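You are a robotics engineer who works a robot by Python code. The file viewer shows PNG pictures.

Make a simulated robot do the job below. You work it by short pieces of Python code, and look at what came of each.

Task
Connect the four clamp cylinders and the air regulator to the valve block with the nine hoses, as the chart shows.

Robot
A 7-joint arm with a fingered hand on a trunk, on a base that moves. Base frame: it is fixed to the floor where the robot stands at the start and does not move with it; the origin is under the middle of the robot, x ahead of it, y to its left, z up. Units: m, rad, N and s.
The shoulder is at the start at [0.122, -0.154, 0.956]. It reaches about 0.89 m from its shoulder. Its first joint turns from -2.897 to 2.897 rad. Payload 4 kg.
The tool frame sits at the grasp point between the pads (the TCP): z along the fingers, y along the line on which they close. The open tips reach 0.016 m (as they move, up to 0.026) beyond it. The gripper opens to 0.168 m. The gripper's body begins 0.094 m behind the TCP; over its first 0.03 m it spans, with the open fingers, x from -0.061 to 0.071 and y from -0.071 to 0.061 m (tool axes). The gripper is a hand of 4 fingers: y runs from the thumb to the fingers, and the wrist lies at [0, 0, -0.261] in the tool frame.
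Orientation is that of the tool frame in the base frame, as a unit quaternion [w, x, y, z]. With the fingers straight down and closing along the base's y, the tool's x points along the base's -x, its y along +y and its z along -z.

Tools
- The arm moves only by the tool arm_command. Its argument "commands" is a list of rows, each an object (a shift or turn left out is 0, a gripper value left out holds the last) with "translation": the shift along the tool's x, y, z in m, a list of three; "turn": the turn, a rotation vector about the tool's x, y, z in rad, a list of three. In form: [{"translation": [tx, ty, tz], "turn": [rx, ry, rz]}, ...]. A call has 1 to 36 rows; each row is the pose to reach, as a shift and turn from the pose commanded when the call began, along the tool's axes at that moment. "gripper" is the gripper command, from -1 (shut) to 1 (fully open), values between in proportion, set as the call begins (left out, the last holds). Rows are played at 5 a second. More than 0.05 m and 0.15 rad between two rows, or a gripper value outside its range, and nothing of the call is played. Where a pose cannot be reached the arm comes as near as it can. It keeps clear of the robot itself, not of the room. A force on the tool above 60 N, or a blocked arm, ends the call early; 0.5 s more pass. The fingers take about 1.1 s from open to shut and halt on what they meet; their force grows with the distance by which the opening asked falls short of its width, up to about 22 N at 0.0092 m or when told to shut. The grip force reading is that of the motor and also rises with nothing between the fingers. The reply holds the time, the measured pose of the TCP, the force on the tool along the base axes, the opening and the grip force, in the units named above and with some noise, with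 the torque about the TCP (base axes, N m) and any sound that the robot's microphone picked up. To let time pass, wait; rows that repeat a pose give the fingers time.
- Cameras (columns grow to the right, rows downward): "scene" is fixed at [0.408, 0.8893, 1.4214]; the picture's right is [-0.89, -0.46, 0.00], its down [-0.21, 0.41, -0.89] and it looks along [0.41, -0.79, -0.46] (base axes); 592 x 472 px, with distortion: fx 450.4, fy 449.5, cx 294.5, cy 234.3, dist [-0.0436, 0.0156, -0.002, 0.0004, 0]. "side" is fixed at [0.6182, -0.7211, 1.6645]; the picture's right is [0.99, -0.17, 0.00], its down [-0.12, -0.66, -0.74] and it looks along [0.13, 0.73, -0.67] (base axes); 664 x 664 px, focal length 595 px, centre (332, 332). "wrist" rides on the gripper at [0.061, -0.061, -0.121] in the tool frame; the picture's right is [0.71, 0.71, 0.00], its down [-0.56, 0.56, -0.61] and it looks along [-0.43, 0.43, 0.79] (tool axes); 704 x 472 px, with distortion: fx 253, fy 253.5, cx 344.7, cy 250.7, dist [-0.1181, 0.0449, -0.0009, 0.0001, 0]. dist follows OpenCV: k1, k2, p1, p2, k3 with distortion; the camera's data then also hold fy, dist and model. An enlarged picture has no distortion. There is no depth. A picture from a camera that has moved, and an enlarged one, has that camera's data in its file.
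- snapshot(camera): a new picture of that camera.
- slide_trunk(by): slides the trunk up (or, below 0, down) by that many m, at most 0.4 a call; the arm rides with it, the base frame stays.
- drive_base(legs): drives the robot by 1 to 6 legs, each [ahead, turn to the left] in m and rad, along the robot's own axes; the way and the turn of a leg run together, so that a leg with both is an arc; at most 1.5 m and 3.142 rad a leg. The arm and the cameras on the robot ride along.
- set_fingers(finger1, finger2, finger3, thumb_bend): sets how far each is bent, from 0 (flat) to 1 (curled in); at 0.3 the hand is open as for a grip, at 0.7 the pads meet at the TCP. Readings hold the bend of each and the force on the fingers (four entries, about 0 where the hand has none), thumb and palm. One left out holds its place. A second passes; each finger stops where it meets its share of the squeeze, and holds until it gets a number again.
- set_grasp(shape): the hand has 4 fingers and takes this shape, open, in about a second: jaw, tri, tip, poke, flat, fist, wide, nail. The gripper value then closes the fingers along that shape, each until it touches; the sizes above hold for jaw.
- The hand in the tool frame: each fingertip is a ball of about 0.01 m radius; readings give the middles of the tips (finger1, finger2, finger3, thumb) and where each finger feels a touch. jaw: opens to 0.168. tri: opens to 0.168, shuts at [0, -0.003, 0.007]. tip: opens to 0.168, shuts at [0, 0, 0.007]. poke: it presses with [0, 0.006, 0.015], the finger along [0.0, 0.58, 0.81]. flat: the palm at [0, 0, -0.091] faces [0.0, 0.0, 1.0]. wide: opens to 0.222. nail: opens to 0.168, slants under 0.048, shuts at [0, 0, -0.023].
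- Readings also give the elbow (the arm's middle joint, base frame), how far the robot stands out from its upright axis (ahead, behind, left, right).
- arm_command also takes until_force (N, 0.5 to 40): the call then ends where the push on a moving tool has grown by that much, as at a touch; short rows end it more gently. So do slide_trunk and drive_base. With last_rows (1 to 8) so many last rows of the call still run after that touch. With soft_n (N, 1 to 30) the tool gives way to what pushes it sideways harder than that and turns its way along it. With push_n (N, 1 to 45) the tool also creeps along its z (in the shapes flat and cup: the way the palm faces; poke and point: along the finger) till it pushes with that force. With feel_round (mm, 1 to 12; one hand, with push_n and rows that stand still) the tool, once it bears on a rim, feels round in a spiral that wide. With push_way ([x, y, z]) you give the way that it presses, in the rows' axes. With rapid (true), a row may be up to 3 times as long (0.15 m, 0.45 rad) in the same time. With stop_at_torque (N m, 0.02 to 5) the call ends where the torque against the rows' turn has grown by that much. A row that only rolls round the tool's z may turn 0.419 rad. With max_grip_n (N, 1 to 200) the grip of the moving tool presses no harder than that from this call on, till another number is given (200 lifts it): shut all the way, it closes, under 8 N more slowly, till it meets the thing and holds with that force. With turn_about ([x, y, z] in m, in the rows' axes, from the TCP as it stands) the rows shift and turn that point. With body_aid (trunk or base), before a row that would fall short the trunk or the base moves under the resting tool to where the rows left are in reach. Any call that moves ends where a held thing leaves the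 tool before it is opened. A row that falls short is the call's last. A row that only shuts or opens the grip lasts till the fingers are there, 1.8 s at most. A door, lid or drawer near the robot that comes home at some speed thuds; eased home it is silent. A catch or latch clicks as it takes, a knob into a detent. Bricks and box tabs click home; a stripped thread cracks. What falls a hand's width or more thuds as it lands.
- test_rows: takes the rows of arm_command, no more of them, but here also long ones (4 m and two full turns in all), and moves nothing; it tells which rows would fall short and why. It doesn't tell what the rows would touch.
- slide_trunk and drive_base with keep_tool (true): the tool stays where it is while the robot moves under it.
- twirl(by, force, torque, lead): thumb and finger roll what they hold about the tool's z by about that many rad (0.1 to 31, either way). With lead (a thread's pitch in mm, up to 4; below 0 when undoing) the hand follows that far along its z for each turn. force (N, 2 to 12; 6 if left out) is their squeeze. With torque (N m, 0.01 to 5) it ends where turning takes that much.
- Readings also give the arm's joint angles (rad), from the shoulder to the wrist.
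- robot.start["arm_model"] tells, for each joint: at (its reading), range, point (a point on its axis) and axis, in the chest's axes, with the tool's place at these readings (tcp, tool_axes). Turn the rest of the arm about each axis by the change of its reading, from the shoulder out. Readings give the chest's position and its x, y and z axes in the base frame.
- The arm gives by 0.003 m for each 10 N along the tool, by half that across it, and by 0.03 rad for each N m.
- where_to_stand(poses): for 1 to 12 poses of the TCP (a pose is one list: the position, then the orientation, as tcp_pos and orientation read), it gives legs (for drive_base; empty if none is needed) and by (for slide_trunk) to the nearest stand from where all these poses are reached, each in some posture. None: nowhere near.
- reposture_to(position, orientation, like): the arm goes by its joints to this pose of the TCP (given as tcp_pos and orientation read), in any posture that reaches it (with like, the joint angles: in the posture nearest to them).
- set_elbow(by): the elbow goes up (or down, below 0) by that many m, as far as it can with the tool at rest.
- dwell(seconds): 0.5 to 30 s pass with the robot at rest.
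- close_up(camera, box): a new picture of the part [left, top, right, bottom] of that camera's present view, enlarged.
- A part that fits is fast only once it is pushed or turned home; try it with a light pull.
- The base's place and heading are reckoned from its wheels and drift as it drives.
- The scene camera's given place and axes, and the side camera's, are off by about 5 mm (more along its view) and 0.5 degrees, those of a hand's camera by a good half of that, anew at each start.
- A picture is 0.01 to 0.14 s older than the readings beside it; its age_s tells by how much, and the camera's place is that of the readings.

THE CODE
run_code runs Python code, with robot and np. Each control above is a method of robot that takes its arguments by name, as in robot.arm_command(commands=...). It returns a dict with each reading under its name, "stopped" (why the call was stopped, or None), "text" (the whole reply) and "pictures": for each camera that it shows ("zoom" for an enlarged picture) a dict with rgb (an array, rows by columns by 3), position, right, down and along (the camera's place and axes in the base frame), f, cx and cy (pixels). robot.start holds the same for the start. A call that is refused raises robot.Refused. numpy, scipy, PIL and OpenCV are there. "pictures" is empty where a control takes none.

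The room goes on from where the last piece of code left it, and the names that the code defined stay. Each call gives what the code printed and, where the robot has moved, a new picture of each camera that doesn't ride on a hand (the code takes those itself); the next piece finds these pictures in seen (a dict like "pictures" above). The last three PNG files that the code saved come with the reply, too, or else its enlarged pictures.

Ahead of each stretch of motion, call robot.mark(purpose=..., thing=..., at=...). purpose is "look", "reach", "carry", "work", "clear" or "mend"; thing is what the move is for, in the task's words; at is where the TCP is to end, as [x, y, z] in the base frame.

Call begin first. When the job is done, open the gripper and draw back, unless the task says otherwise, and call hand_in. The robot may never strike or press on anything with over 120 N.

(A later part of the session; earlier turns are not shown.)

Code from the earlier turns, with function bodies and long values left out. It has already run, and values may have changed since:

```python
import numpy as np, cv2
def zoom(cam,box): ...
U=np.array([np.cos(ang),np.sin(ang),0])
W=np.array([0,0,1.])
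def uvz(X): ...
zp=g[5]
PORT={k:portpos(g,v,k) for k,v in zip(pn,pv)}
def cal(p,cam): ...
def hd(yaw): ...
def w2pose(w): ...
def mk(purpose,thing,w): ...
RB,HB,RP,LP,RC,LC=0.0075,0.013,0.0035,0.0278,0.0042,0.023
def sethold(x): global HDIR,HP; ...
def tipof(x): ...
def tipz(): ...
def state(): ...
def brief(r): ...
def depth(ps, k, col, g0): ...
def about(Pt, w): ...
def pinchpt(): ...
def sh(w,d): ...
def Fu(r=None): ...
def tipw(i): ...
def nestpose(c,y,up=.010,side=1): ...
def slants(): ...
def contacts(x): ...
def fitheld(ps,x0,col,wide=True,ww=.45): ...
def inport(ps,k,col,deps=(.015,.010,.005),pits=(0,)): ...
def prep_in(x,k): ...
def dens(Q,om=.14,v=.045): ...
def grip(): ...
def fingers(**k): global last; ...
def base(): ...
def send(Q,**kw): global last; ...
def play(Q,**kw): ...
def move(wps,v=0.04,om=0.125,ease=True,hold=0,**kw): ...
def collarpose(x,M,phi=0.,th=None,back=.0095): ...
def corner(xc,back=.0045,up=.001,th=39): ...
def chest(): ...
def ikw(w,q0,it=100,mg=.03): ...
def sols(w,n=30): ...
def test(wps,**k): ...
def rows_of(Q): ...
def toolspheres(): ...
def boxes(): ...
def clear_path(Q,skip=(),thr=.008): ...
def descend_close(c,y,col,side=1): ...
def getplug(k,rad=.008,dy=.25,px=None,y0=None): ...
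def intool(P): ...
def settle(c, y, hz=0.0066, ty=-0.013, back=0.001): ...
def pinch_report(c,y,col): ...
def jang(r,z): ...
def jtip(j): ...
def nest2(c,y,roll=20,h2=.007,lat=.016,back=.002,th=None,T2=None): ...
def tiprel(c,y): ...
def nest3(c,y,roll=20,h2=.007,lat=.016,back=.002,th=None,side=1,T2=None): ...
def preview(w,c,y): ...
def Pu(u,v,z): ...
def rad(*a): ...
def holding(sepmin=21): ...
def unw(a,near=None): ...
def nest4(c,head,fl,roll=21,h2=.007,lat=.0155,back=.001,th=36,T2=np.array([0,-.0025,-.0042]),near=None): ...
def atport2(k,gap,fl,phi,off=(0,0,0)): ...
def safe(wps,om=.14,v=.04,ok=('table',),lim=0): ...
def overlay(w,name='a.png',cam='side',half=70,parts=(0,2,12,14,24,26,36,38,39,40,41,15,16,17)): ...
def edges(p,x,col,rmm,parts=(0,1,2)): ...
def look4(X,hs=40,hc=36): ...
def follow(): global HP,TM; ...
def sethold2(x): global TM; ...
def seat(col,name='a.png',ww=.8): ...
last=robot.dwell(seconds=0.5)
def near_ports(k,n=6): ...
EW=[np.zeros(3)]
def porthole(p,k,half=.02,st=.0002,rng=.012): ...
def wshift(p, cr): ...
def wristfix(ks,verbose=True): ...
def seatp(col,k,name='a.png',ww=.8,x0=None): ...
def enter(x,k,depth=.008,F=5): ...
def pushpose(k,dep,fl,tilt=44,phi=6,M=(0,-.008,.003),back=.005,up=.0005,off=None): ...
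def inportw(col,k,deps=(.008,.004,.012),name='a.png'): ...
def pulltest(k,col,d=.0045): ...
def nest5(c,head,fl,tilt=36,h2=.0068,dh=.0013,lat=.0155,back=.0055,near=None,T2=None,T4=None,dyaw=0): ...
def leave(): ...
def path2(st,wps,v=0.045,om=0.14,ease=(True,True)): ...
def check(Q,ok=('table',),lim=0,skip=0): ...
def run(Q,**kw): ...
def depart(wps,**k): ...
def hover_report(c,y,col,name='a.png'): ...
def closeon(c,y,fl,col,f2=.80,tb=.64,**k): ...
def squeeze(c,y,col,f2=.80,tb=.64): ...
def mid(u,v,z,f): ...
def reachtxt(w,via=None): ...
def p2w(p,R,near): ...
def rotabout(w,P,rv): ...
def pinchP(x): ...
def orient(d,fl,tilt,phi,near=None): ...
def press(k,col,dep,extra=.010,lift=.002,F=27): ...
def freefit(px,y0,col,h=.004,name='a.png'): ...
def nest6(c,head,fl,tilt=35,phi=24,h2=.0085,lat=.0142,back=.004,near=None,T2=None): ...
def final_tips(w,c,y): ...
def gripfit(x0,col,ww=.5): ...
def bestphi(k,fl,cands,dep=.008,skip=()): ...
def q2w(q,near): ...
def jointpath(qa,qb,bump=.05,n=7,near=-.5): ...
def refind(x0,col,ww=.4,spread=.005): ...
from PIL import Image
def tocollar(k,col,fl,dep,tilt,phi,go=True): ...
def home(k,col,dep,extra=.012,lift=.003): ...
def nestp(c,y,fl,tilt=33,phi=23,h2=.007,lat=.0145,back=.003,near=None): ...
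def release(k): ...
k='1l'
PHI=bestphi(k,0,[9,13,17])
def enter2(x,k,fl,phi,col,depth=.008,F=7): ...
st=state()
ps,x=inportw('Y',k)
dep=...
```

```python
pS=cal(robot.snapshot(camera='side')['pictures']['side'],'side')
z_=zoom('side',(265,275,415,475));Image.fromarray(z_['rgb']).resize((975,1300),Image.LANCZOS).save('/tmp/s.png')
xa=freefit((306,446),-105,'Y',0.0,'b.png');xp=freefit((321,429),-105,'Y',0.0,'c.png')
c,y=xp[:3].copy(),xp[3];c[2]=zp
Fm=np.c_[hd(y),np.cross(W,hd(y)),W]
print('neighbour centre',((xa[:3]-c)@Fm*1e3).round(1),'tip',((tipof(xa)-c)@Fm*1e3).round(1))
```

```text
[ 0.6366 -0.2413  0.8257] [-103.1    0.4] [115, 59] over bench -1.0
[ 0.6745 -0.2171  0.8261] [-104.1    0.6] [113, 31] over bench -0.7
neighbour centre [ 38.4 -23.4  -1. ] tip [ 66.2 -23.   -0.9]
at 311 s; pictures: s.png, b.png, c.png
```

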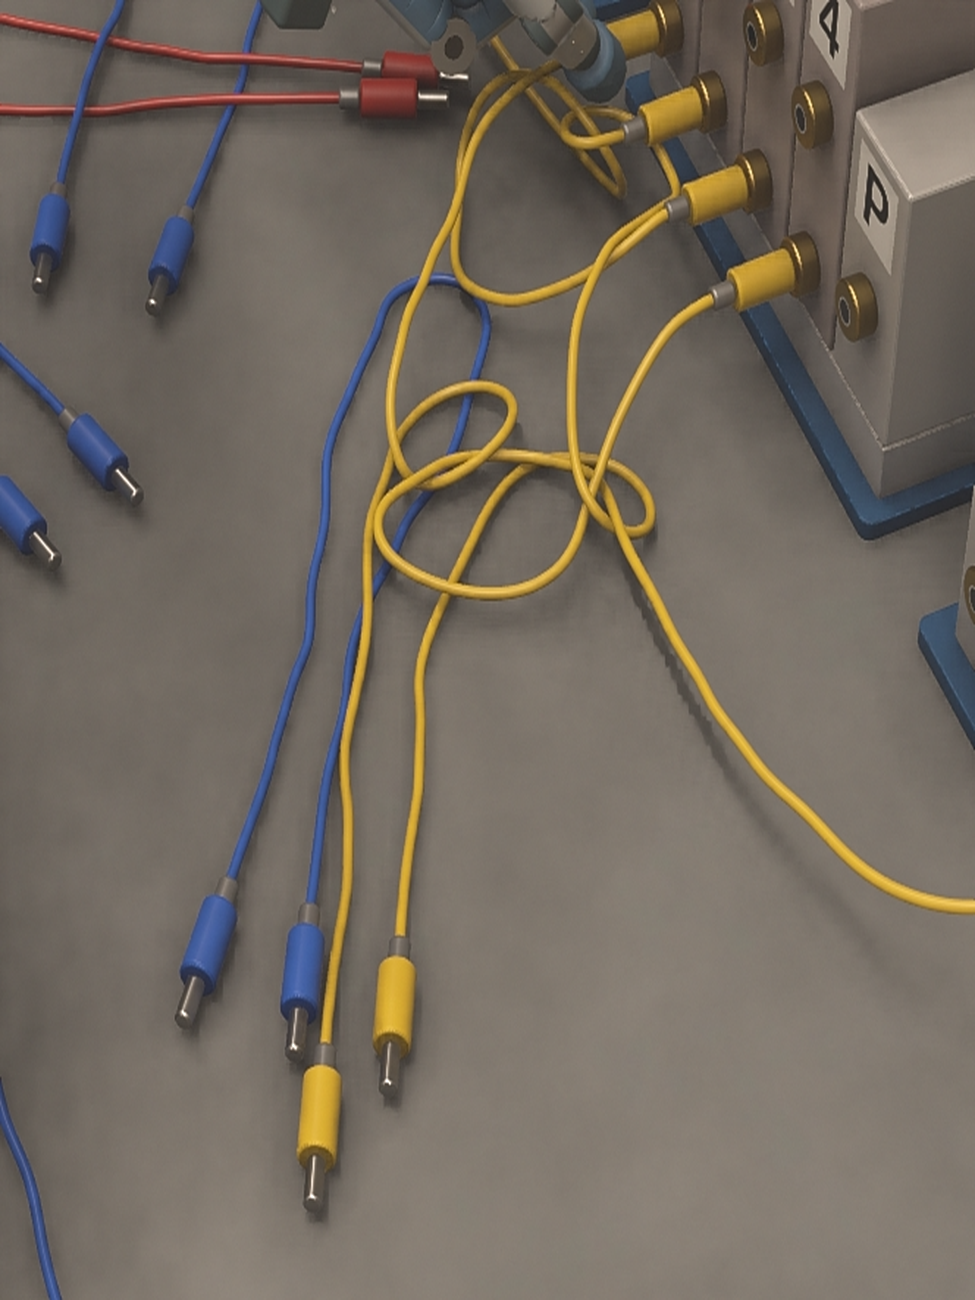

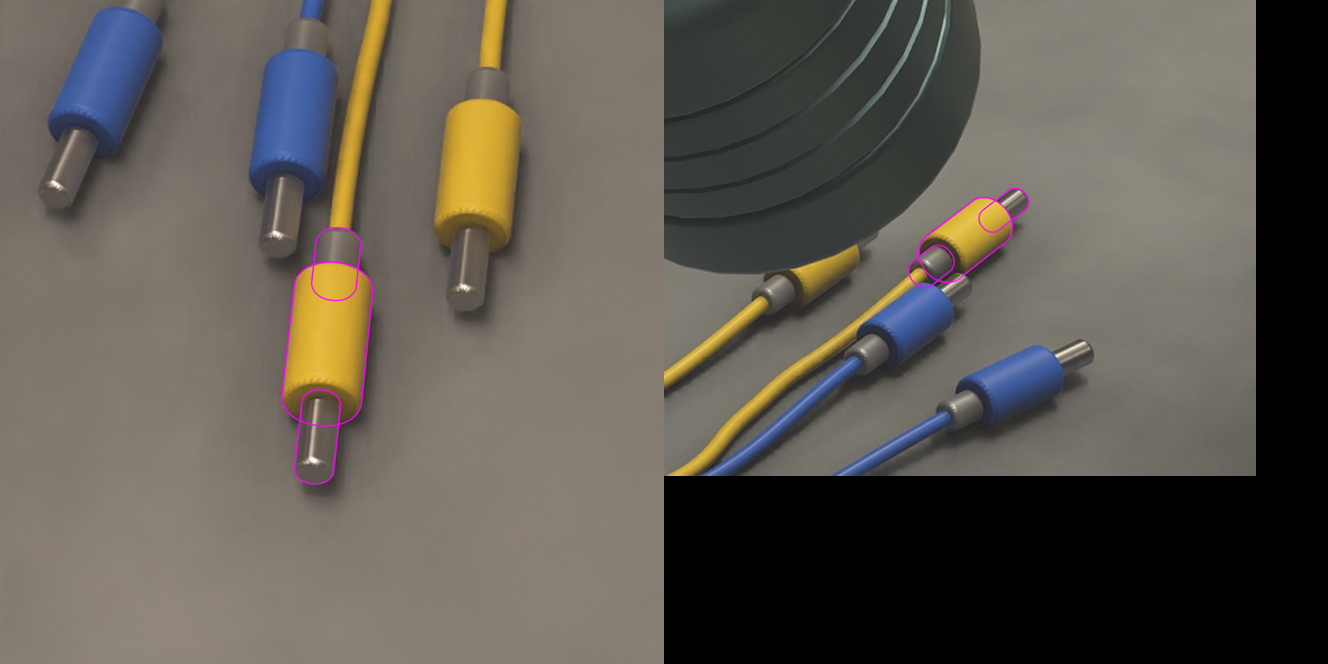

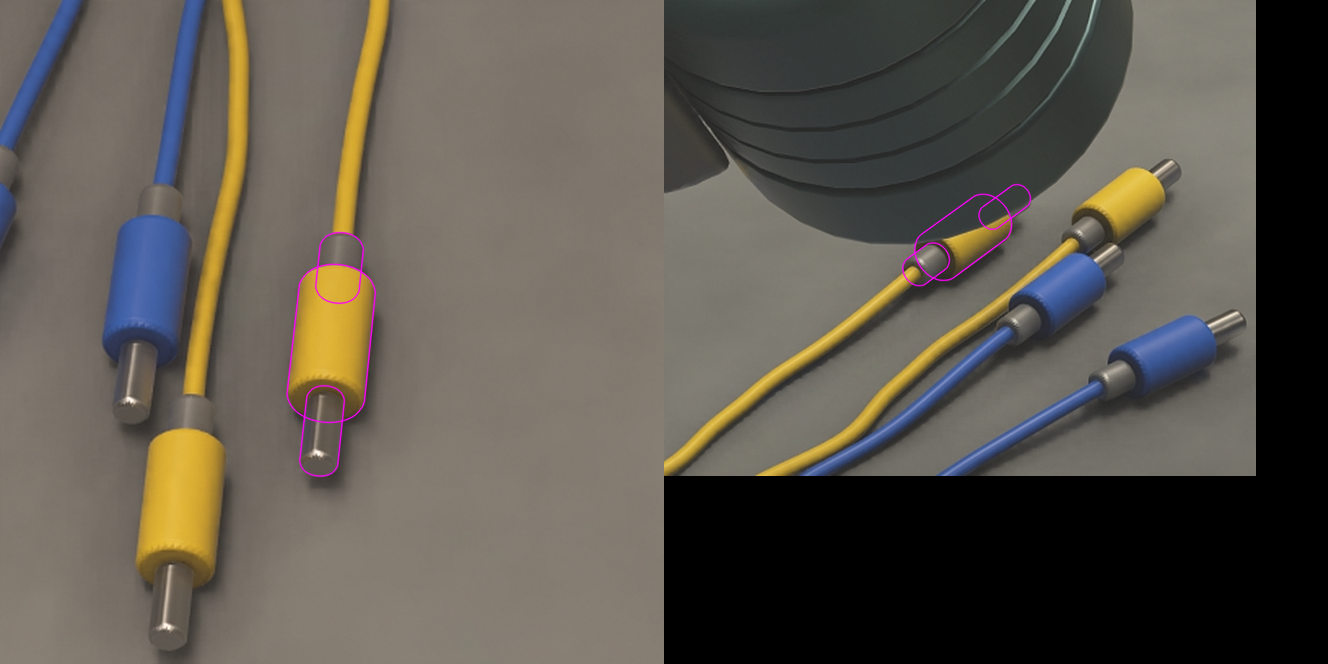

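```python
d=hd(y);l=np.cross(W,d)
wn=nestp(c,y,0,back=.005)
wh=sh(wn,W*.025)
S=sols(wn,40);print(S[np.argsort(S[:,0])][::5].round(2))
release(k)
st=state();we=wh
Q=depart([mid(.76,-.02,.95,.35),mid(.68,-.20,.92,.9),wh])
if check(Q,skip=2):
    mk('reach','yellow hose plug for cylinder C lower port',wh);run(Q)
    fingers(finger2=.82,thumb_bend=.585)
    ps,x=hover_report(c,y,'Y');preview(wn,c,y)
```

```text
[[-1.35  1.17  1.33  0.89  1.43  1.2  -0.88]
 [-0.96  0.74  0.94  1.63  0.76  1.05 -0.12]
 [-0.42  0.03  0.8   1.89  0.51  1.04  0.27]
 [-0.03 -0.51  0.81  1.85  0.38  1.13  0.49]
 [ 0.32 -0.96  0.89  1.66  0.32  1.26  0.61]
 [ 0.63 -1.33  1.02  1.38  0.38  1.41  0.58]
 [ 0.77 -1.54  1.21  1.05  0.96  1.56  0.06]]
  ff [0.0, 0.1, 0.0, 0.0, 0.0, 0.0] bend [0.88, 0.74, 1.0, 0.56] slant [47, 28] sep 41.7 chord None tips [[1.8, 0.4], [-39.3, 7.5]] touch-tip [None, None]
20 every row is in reach {}
t 316.4 G uvz [ 0.6864 -0.2252  0.8471] yaw/tilt/roll [-97.9  33.   23.1] F [0.0, -0.1, 0.1]  q [ 0.73 -1.5   1.12  1.15  0.94  1.56  0.08]
  ff [0.0, 0.1, 0.0, 0.0, 0.0, 0.0] bend [0.88, 0.78, 1.0, 0.59] slant [55, 31] sep 32.4 chord None tips [[-5.2, -6.2], [-34.8, 6.9]] touch-tip [None, None]
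plug moved [ 0.0727  0.2116 -0.9472] -0.2 [88, 45, 64] tips [[-5.1, 13.8, 32.8], [-2.2, -18.5, 31.7]]
tips [[-4.9, 14.3, 8.3], [-1.9, -17.9, 7.3]] knuckles [[-58.0, 27.0, 10.0], [-19.0, 72.0, 18.0], [6.0, 34.0, 53.0], [-33.0, -30.0, 58.0]] low 1.0 12
at 318 s; pictures: scene, side, a.png
```

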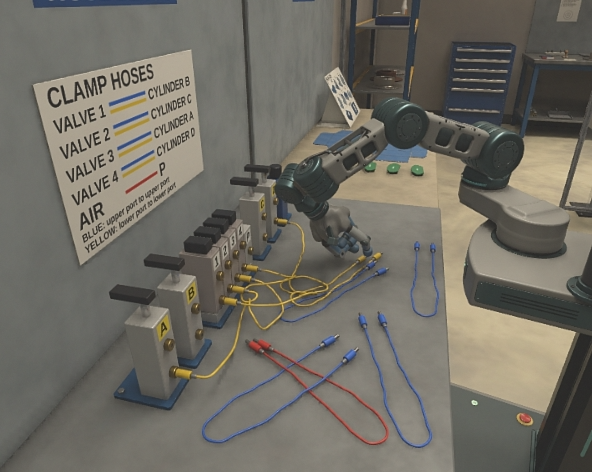

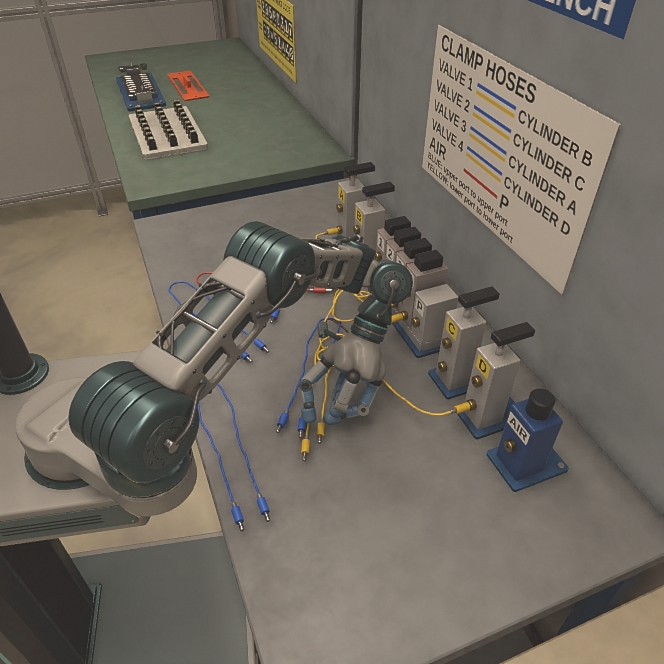

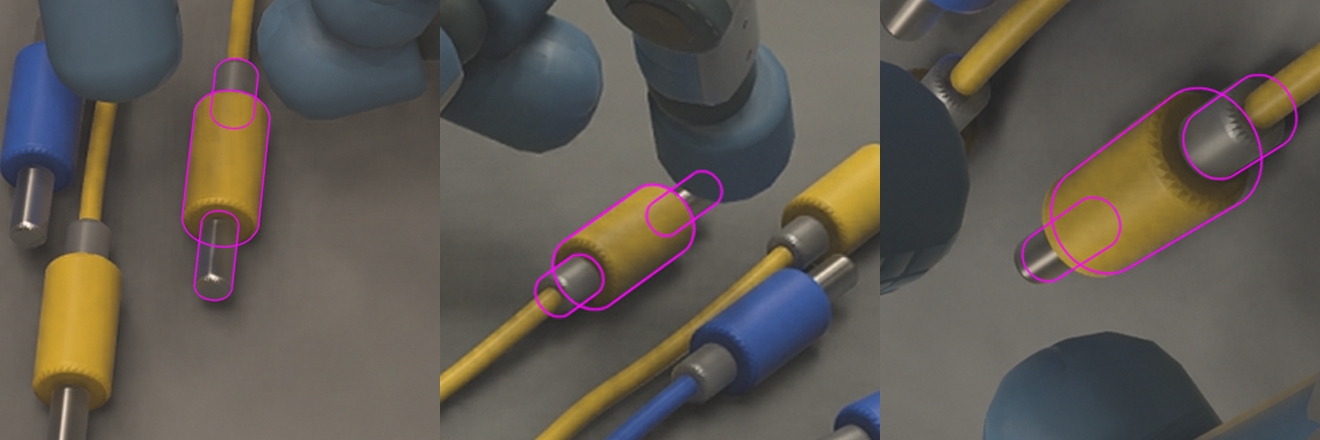

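```python
st=state();wn=nest6(c,y,0,33,23,.0078,.0148,.004,None,np.array(last['fingertips'][1]))
ws=[sh(wn,l*.001+W*.010),sh(wn,l*.0015+W*.004),sh(wn,l*.0055+W*.002),sh(wn,l*.0075)]
Q=path2(st,ws,v=.007,om=.1,ease=(False,True))
if check(Q):
    mk('reach','yellow hose plug for cylinder C lower port',ws[-1]);run(Q,until_force=6);print(Fu(),tipz());grip()
    xp1=refind(np.r_[c+l*.006,y,0],'Y');print(tiprel(xp1[:3],xp1[3]))
```

```text
6 every row is in reach {'table': (0.5, 5, 12)}
t 319.4 G uvz [ 0.6951 -0.2311  0.8233] yaw/tilt/roll [-98.   32.9  23.1] F [-0.3, -0.1, -0.6]  q [ 0.74 -1.48  1.21  1.07  0.91  1.54  0.09]
[-0.3 -0.  -0.6] [8.9 8.9]
  ff [0.0, 0.0, 0.1, 0.0, 0.2, 0.0] bend [0.88, 0.78, 1.0, 0.57] slant [56, 32] sep 32.4 chord None tips [[-5.1, -6.8], [-35.0, 5.7]] touch-tip [None, None]
[ 0.6798 -0.2185  0.8257] [-99.4   0.2] [87, 27, 81]
[[-1.8, 19.3, 9.9], [-1.5, -13.1, 9.9]]
at 319 s; pictures: scene, side, a.png
```

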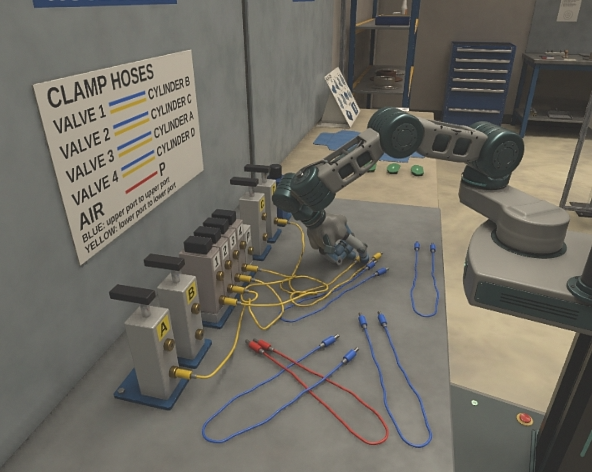

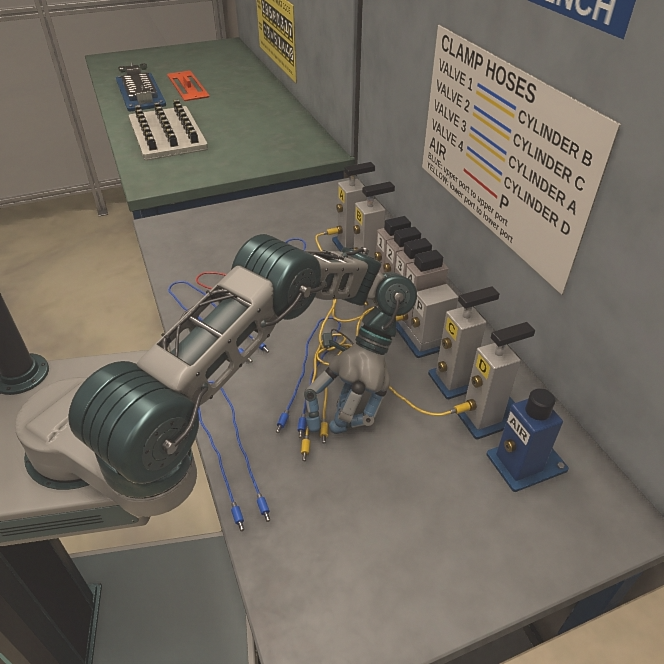

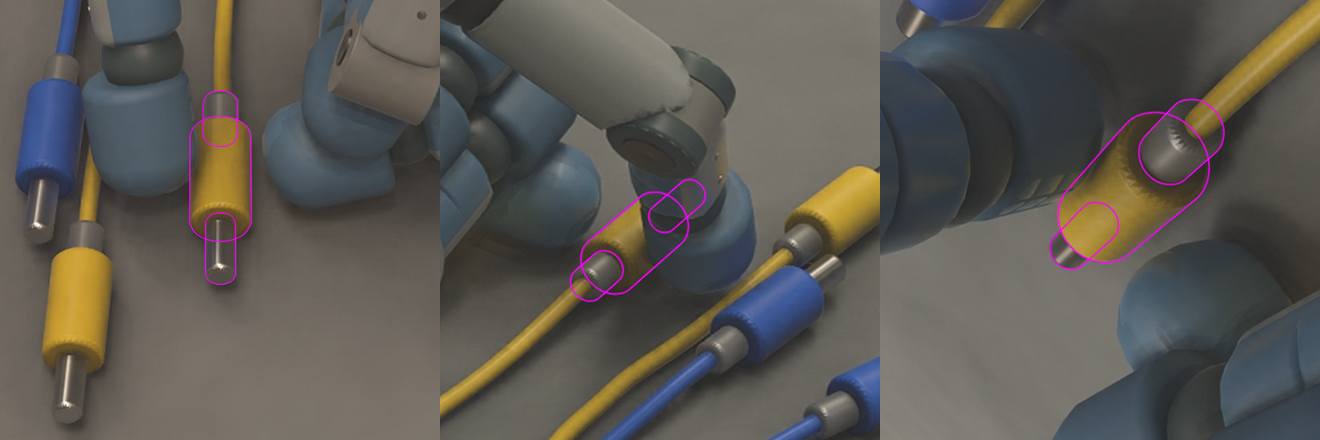

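```python
st=state();send([sh(st,-W*.0015-l*.002),sh(st,-W*.003-l*.003),sh(st,-W*.003-l*.003)],until_force=6);print(Fu(),tipz(),tiprel(xp1[:3],xp1[3]))
if tipz()[1]<7:
    fingers(finger2=.82,thumb_bend=.637)
    ps,x=gripfit(xp1,'Y')
```

```text
[-0.2  0.1 -0.5] [5.2 3.9] [[-2.9, 14.9, 6.2], [-1.6, -17.8, 5.0]]
  ff [0.0, 15.4, 0.0, 0.0, 21.7, 0.0] bend [0.88, 0.78, 1.0, 0.63] slant [56, 33] sep 27.6 chord 16.8 tips [[-3.0, -7.0], [-26.0, 8.3]] touch-tip [[1.1, -3.3, 9.3], [2.7, 5.1, 2.3]]
F [-2.4  1.6  7.3] plug moved [ 1.2 -1.1  0.6] [1.2 2.3] [43, 11, 26] tips [[-5.2, 13.0, 8.1], [-1.4, -14.2, 4.7]] tipz [7.6 4.2] [{'ax': (-2.0), 'rad': (6.4), 'ang': 14}, {'ax': (-1.5), 'rad': (10.5), 'ang': -1}]
HP [ 0.0007 -0.0111  0.007 ] HDIR [-0.8604  0.1867  0.4741]
at 322 s; pictures: scene, side, a.png
```

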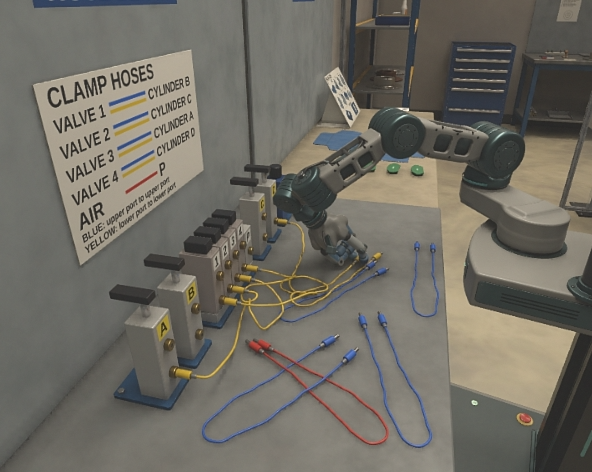

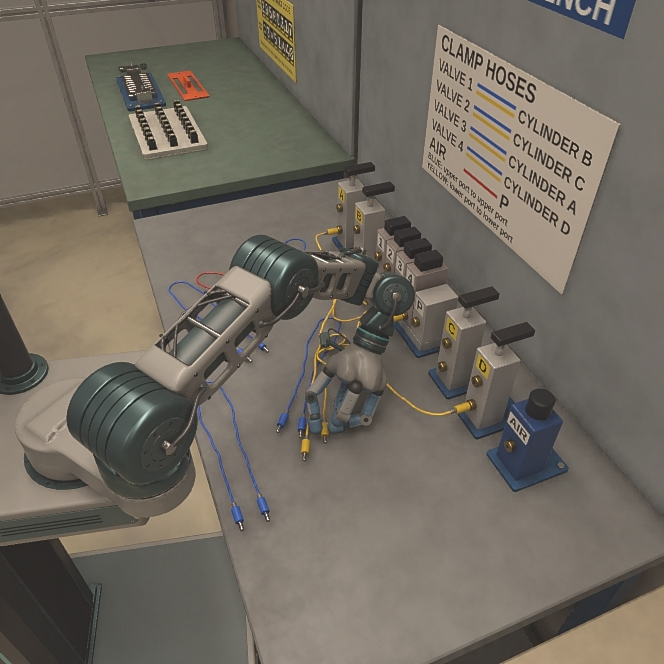

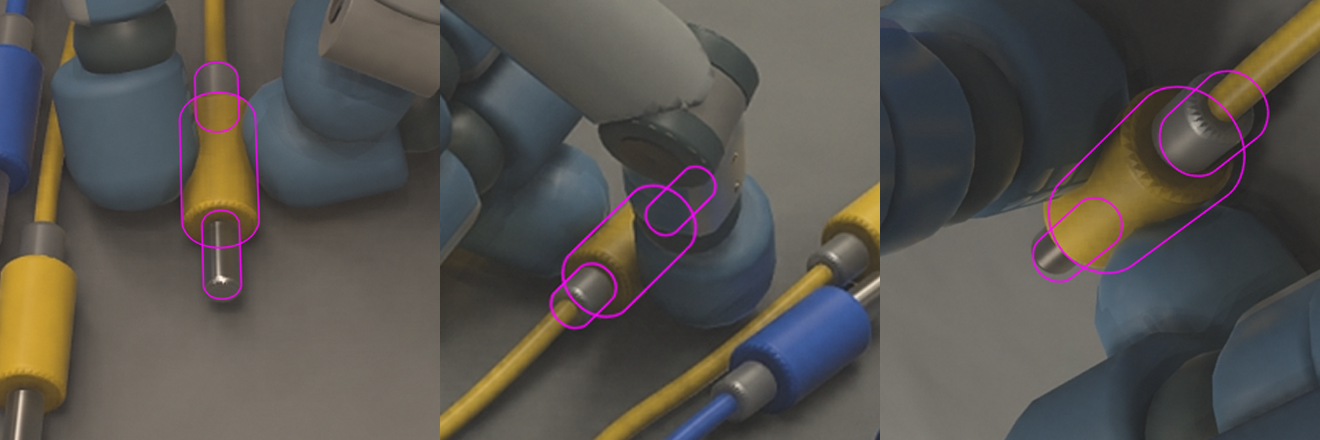

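```python
k='Cl';PHI=bestphi(k,0,[13,17,20])
st=state();we=atport2(k,.012,0,PHI)
pre=[sh(st,W*.004),sh(st,W*.014)]
ws=[mid(.70,-.215,.868,.05),mid(.74,-.19,.885,.55),mid(.81,-.185,.888,.97),sh(we,-U*.02+W*.006),we]
ws[0][5]=np.radians(19);ws[1][5]=np.radians(14)
Q=pre+path2(pre[-1],ws,v=.035,om=.13)
if check(Q,skip=2):
    mk('carry','yellow hose plug to cylinder C lower port',we)
    run(Q);grip()
    if holding(): ps,x=seatp('Y',k)
```

```text
13 [ 7.7 30.4] {'port Cu': (1.1, 26)}
17 [ 9.7 30.6] {'port Cu': (3.9, 26)}
20 [11.2 30.6] {}
21 every row is in reach {}
t 326.4 G uvz [ 0.8811 -0.1839  0.8678] yaw/tilt/roll [11.4 30.3 20.2] F [-0.1, 0.3, -0.4]  q [ 0.66 -1.57  0.79  1.64  0.68  0.44 -1.15]
  ff [0.1, 15.5, 0.0, 0.1, 14.5, 0.0] bend [0.88, 0.76, 1.0, 0.63] slant [52, 37] sep 24.6 chord 14.9 tips [[0.6, -3.5], [-22.1, 5.9]] touch-tip [[2.8, -2.8, 8.5], [0.5, 5.2, 1.4]]
ports ['Cl', 'Du'] resid [0. 0.] hand error uvz [ 0.4 -2.   0.3] deg [ 0.02 -0.01 -0.02]
[43, 24, 57] depth/left/up [-12.6   1.5  -2.1] yaw/pitch [-6.4  2.4]
at 326 s; pictures: scene, side, a.png
```

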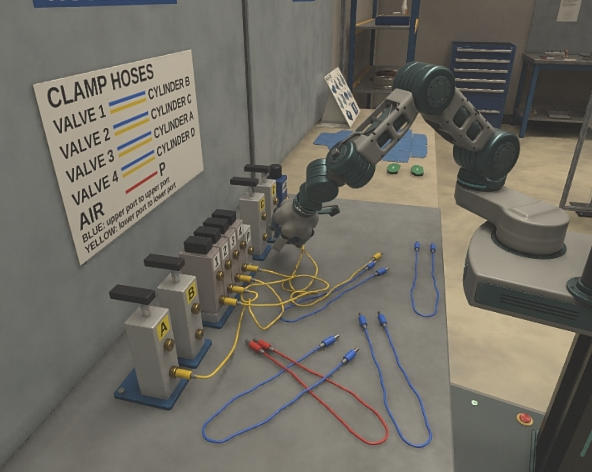

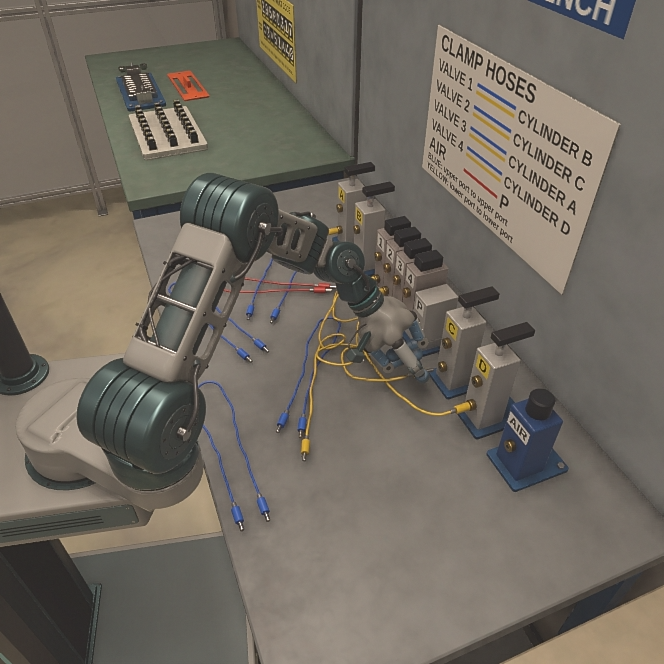

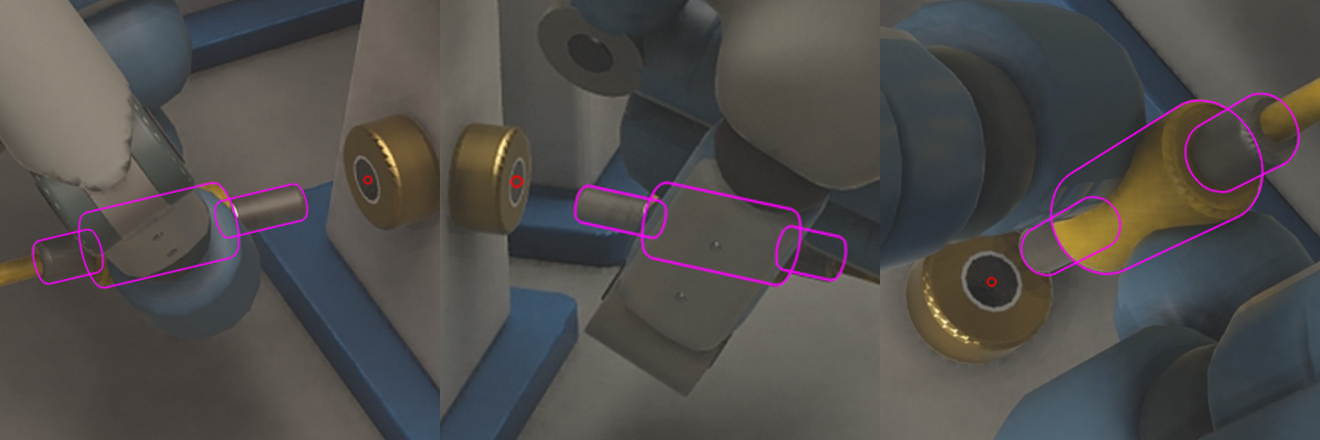

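```python
dep,x=enter2(x,k,0,PHI,'Y',depth=.0105,F=8)
if dep>.006: dep=tocollar(k,'Y',0,dep,36,16)
```

```text
{}
t 328.4 G uvz [ 0.9025 -0.1875  0.8707] yaw/tilt/roll [15.4 29.  20.2] F [-4.7, -0.3, -0.6]  q [ 0.67 -1.53  0.81  1.57  0.64  0.44 -1.27]
  ff [0.0, 15.9, 0.0, 0.0, 15.4, 0.1] bend [0.88, 0.76, 1.0, 0.63] slant [52, 37] sep 24.6 chord 12.3 tips [[0.6, -3.5], [-22.1, 5.9]] touch-tip [[1.6, -2.9, 8.2], [0.7, 7.6, 0.4]]
[-4.7  0.7 -0.6]
ports ['Du'] resid [0.] hand error uvz [ 0.7  1.3 -0.6] deg [-0.    0.01  0.02]
[17, 6, 50] depth/left/up [ 8.6 -0.2 -0.3] yaw/pitch [-3.9  2.7]
end clearance {}
  ff [0.1, 1.4, 0.1, 0.0, 0.0, 0.0] bend [0.88, 0.74, 1.0, 0.6] slant [46, 33] sep 32.5 chord None tips [[2.3, 0.9], [-29.6, 7.3]] touch-tip [[1.2, -7.5, 3.3], None]
ports ['Du'] resid [0.] hand error uvz [-0.3 -0.4 -0. ] deg [ 0.01 -0.   -0.01]
[26, 7, 87] depth/left/up [ 8.6  0.8 -0. ] yaw/pitch [2.5 2.6]
5 every row is in reach {}
t 331.4 G uvz [ 0.8861 -0.1857  0.8661] yaw/tilt/roll [15.2 36.1 16.3] F [0.1, 1.6, -0.9]  q [ 0.8  -1.68  0.76  1.73  0.6   0.23 -1.14]
[ 0.4  1.5 -0.9]
  ff [0.0, 14.6, 0.1, 0.0, 16.0, 0.0] bend [0.88, 0.74, 1.0, 0.67] slant [48, 34] sep 22.5 chord 10.3 tips [[1.0, -0.5], [-19.4, 9.0]] touch-tip [[-1.8, -3.8, 7.0], [-2.6, 6.8, 0.7]]
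[-1.8 -0.6  1. ]
ports ['Du'] resid [0.] hand error uvz [-0.5 -1.  -1.2] deg [ 0.04  0.   -0.02]
[29, 16, 25] depth/left/up [8.1 0.2 0.2] yaw/pitch [0.2 3.6]
[[-21.7, 9.7, 2.0], [-18.9, -12.4, -1.0]] [{'ax': (-16.7), 'rad': (4.4), 'ang': -6}, {'ax': (-15.7), 'rad': (5.9), 'ang': -5}]
at 332 s; pictures: scene, side, a.png
```

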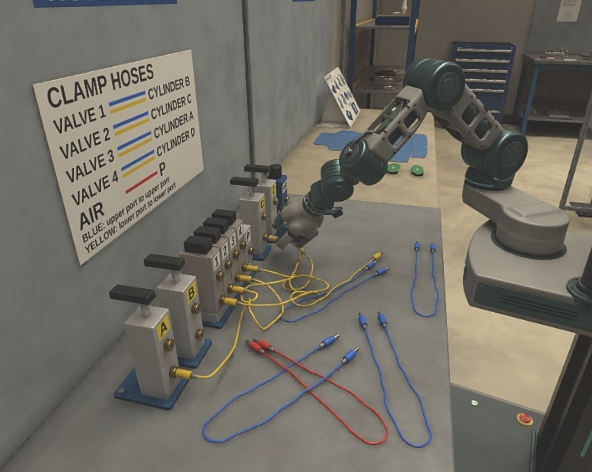

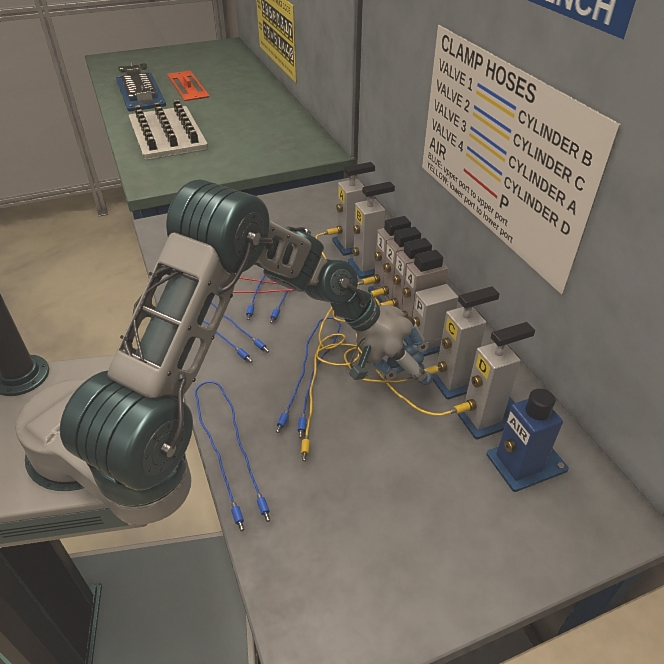

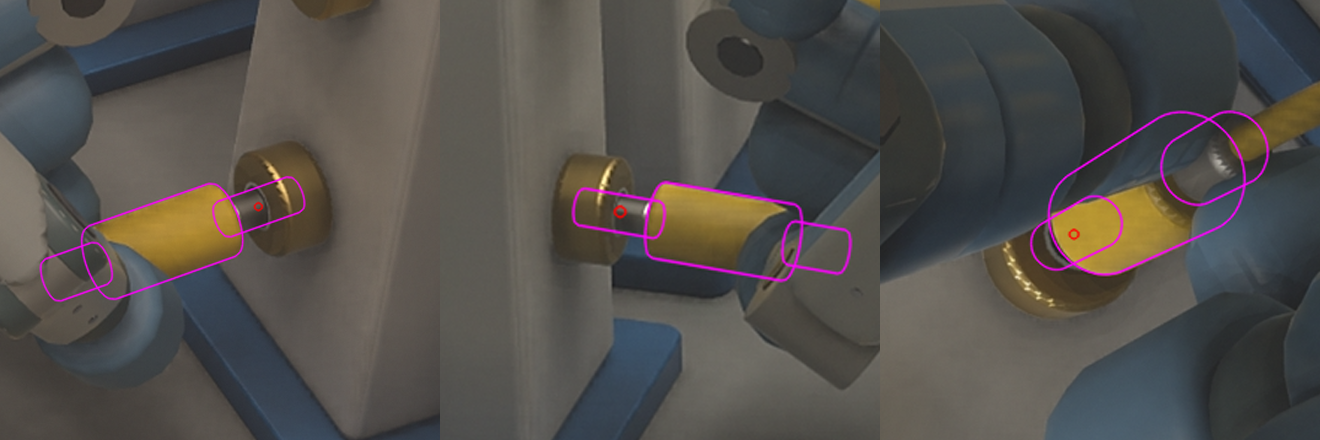

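```python
if home(k,'Y',dep):
    pS=cal(robot.snapshot(camera='side')['pictures']['side'],'side')
    z_=zoom('side',(265,275,415,475));Image.fromarray(z_['rgb']).resize((975,1300),Image.LANCZOS).save('/tmp/s.png')
    xp=freefit((306,446),-105,'Y',0.0,'b.png')
```

```text
t 334.1 G uvz [ 0.8917 -0.1886  0.8683] yaw/tilt/roll [14.8 35.2 16.6] F [-23.2, -6.0, -1.1]  q [ 0.77 -1.64  0.78  1.69  0.6   0.26 -1.17]
  >> ['heard: snap']
  ff [0.0, 18.5, 0.1, 0.0, 24.6, 0.0] bend [0.88, 0.75, 1.0, 0.66] slant [50, 35] sep 22.3 chord 13.3 tips [[-0.3, -1.7], [-20.4, 8.0]] touch-tip [[-3.3, -3.2, 7.7], [-3.2, 4.0, 1.3]]
[-23.9  -1.1  -1.1]
ports ['Du'] resid [0.] hand error uvz [0.1 0.  0.9] deg [-0.02 -0.01  0.  ]
[23, 12, 27] depth/left/up [14.6  0.8 -0.7] yaw/pitch [ 1.9 -2.2]
[[-20.1, 10.3, 4.5], [-17.0, -11.6, 1.6]]
pull [ 4.5 -2.1  1.4] [0.1, 13.1, 0.0, 0.0, 15.0, 0.0] None
ports ['Du'] resid [0.] hand error uvz [-0.3 -0.5 -1.3] deg [ 0.04  0.01 -0.01]
[25, 11, 30] depth/left/up [14.6  0.7  0.6] yaw/pitch [1.1 1.3]
DONE Cl 7
[ 0.6365 -0.2412  0.8257] [-103.1    0.2] [119, 58] over bench -1.0
at 335 s; pictures: scene, side, a.png, s.png, b.png
```

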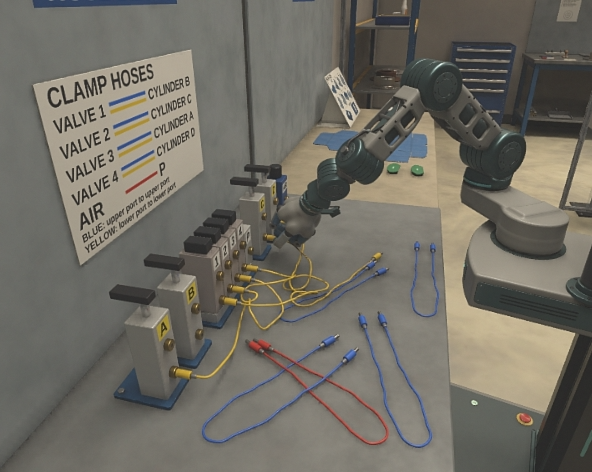

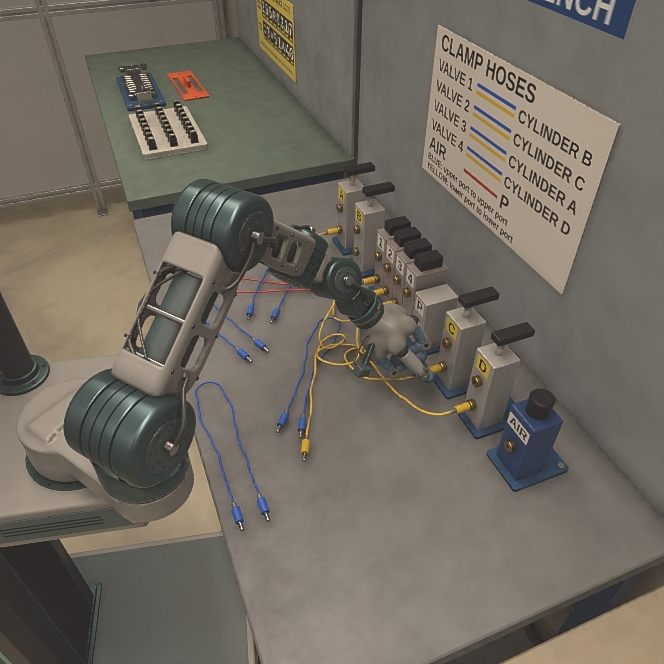

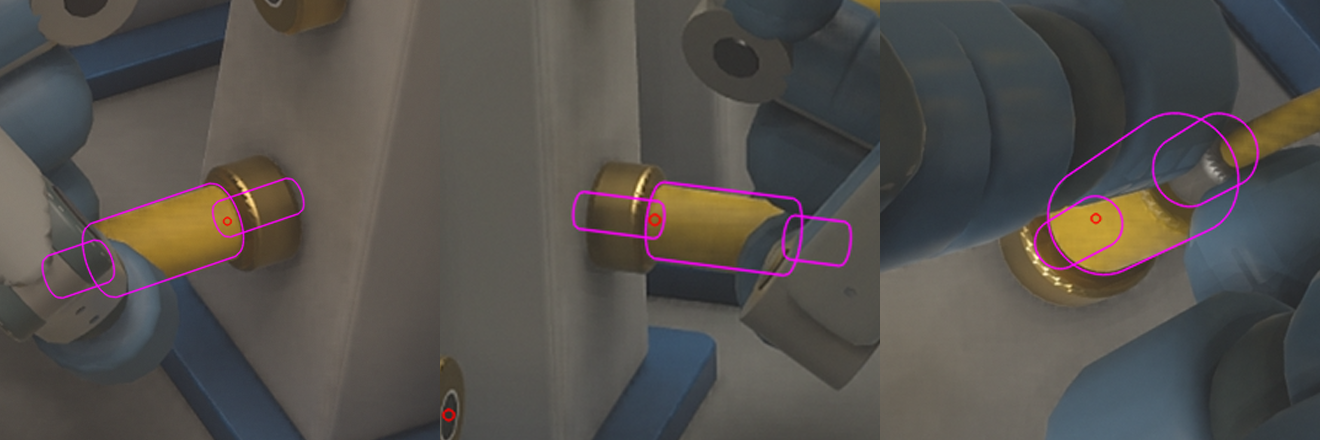

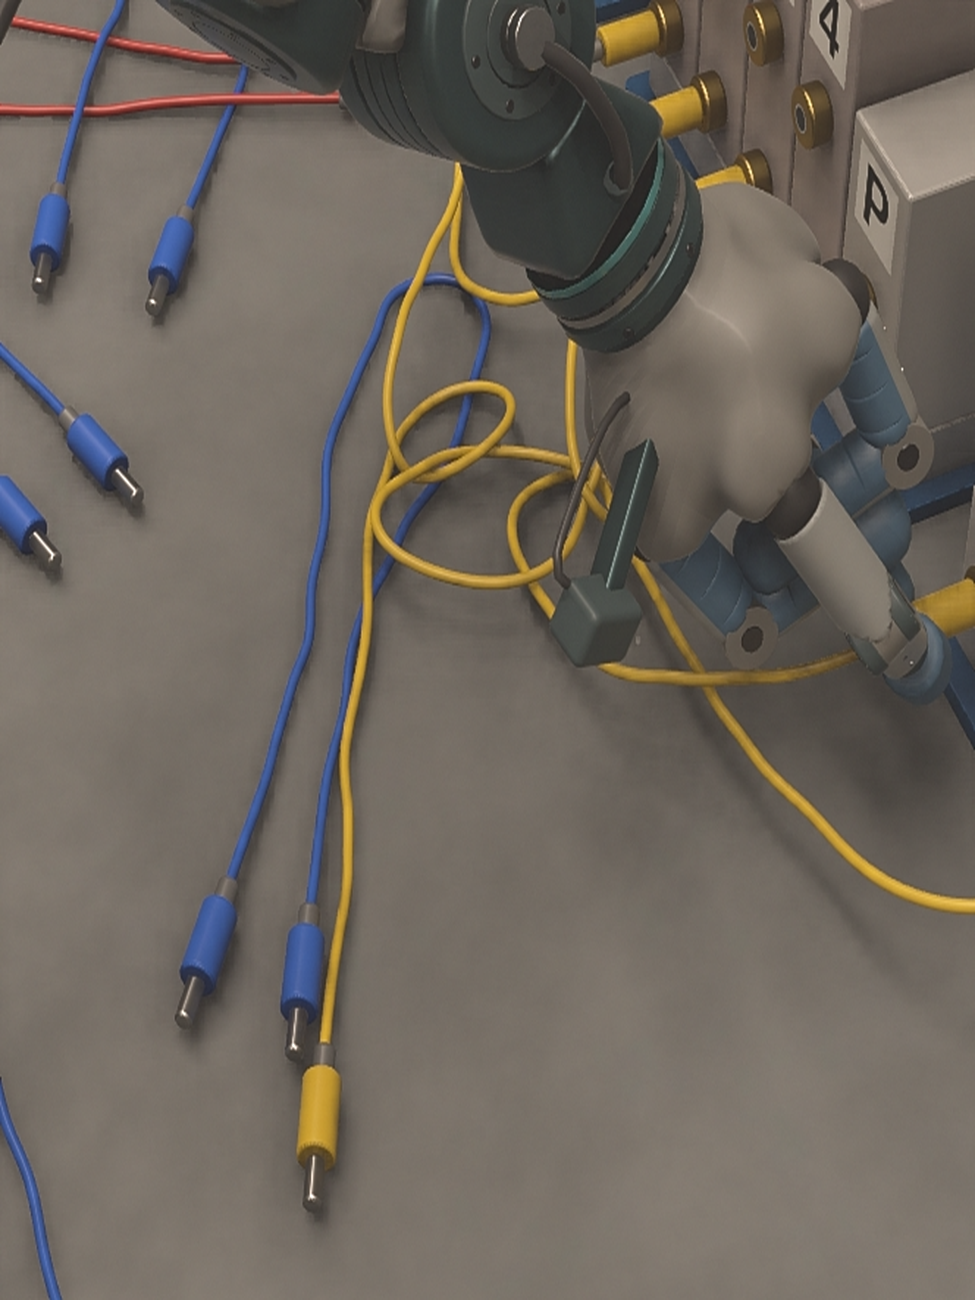

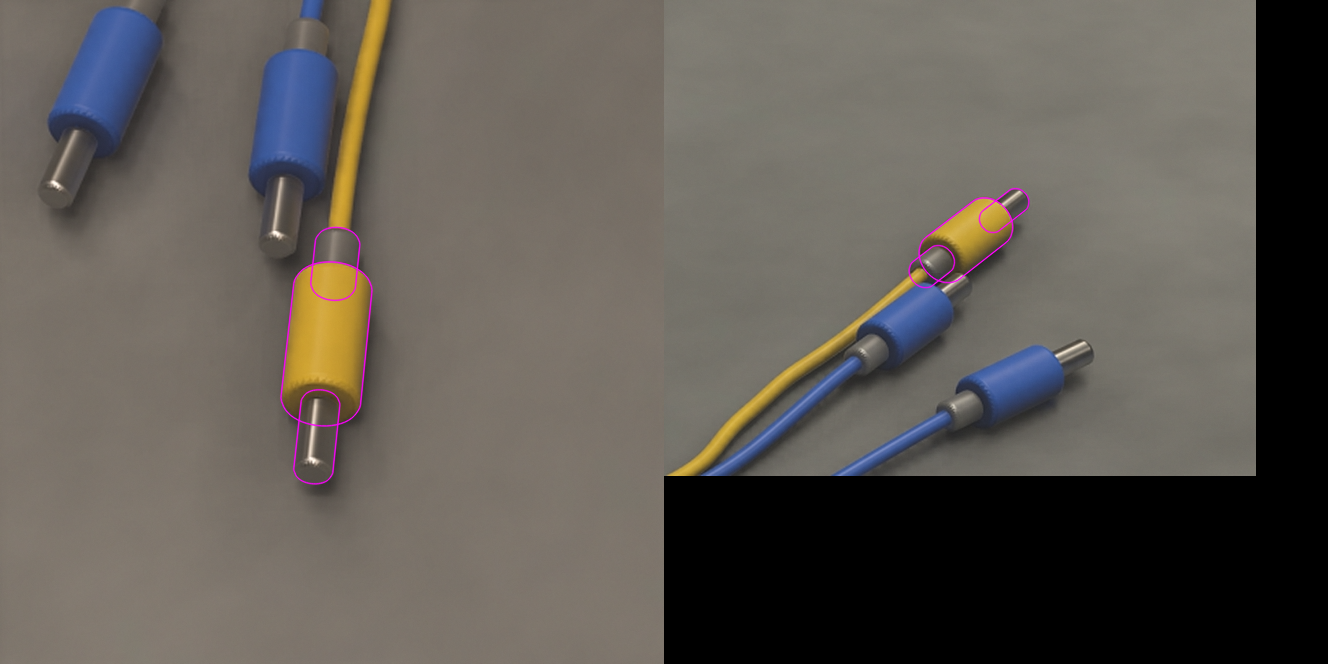

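```python
def descend(c,y,fl,col,thing,tilt=33,phi=23,h2=.0064,lat=.0148,back=.003,near=None,pre=None):
    st=state();wn=nest6(c,y,fl,tilt,phi,h2,lat,back,st[3] if near is None else near,np.array(last['fingertips'][1]))
    ws=(pre(wn) if pre else [sh(wn,W*.008)])+[wn]
    Q=path2(st,ws,v=.009,om=.1,ease=(False,True))+[wn]
    if not check(Q): return None
    mk('reach',thing,wn);run(Q,until_force=6);print(Fu(),tipz(),tiprel(c,y));grip()
    if last['stopped'] and tipz()[1]>6.5: print('STOPPED HIGH');return None
    if tipz()[1]>6.2:
        st=state();dz=(tipz()[1]-5.2)*1e-3;send([sh(st,-W*dz)]*2,until_force=5);print('lowered',Fu(),tipz())
    return refind(np.r_[c,y,0],col)
def closeit(xp1,col):
    t=tiprel(xp1[:3],xp1[3]);print(t)
    if not(11<abs(t[0][1])<19.5 and abs(t[0][0]+3)<5.5): print('NOT CENTRED');return None
    fingers(finger2=.82,thumb_bend=.637);ps,x=gripfit(xp1,col);return x
c,y=xp[:3].copy(),xp[3];c[2]=zp
wn=nestp(c,y,0,back=.002);wh=sh(wn,W*.025)
release(k)
st=state();we=wh
Q=depart([mid(.76,-.21,.925,.4),mid(.66,-.245,.89,.95),wh])
if check(Q,skip=2):
    mk('reach','yellow hose plug for cylinder B lower port',wh);run(Q)
    fingers(finger2=.82,thumb_bend=.585)
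    ps,x=hover_report(c,y,'Y');preview(wn,c,y)
    if np.linalg.norm((x[:3]-c)[:2])<.002:
        xp1=descend(c,y,0,'Y','yellow hose plug for cylinder B lower port',back=.002)
        if xp1 is not None: x=closeit(xp1,'Y')
```

```text
ff [0.0, 0.2, 0.0, 0.1, 0.0, 0.0] bend [0.88, 0.74, 1.0, 0.56] slant [46, 30] sep 41.6 chord None tips [[2.0, 1.4], [-39.3, 6.4]] touch-tip [None, None]
20 every row is in reach {}
t 340.5 G uvz [ 0.6493 -0.2501  0.8494] yaw/tilt/roll [-96.7  33.   23. ] F [0.5, -0.1, -0.3]  q [ 0.97 -1.75  1.11  1.16  1.08  1.55 -0.06]
  ff [0.1, 0.0, 0.1, 0.0, 0.0, 0.0] bend [0.88, 0.78, 1.0, 0.58] slant [56, 30] sep 33.2 chord None tips [[-5.2, -7.1], [-35.1, 7.4]] touch-tip [None, None]
plug moved [-0.0405 -0.0574 -0.9714] -0.0 [100, 47, 64] tips [[-6.1, 15.4, 35.2], [-1.9, -17.5, 33.6]]
tips [[-3.5, 14.5, 8.3], [0.9, -18.4, 6.8]] knuckles [[-55.0, 27.0, 10.0], [-16.0, 73.0, 18.0], [9.0, 34.0, 53.0], [-30.0, -30.0, 57.0]] low 1.7 12
6 every row is in reach {'table': (-0.2, 4, 12)}
t 343.7 G uvz [ 0.6464 -0.2542  0.8207] yaw/tilt/roll [-96.9  33.   22.9] F [-0.4, -0.1, -0.8]  q [ 1.04 -1.81  1.22  1.06  1.04  1.54 -0.05]
[-0.4 -0.  -0.8] [6.3 4.7] [[-1.0, 14.3, 6.3], [3.2, -18.7, 4.7]]
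  ff [0.0, 0.0, 0.0, 0.1, 0.0, 0.0] bend [0.88, 0.78, 1.0, 0.58] slant [56, 30] sep 33.2 chord None tips [[-5.2, -7.1], [-35.1, 7.4]] touch-tip [None, None]
[ 0.6367 -0.2413  0.8255] [-103.4    0.5] [104, 36, 27]
[[-1.1, 14.1, 7.5], [3.4, -18.8, 5.9]]
  ff [0.0, 13.5, 0.1, 0.0, 18.6, 0.0] bend [0.88, 0.78, 1.0, 0.63] slant [56, 33] sep 26.7 chord 18.0 tips [[-4.0, -6.7], [-26.2, 8.1]] touch-tip [[1.9, -1.8, 8.2], [2.5, 4.6, 2.1]]
F [-2.3  1.3  6.7] plug moved [ 1.9 -0.4 -0.7] [5.4 2.3] [46, 8, 17] tips [[0.4, 12.2, 9.6], [3.9, -13.9, 5.9]] tipz [7.7 3.9] [{'ax': (2.7), 'rad': (7.9), 'ang': 20}, {'ax': (3.8), 'rad': (10.6), 'ang': 6}]
HP [ 0.006  -0.0121  0.0052] HDIR [-0.8606  0.1802  0.4763]
at 345 s; pictures: scene, side, a.png
```

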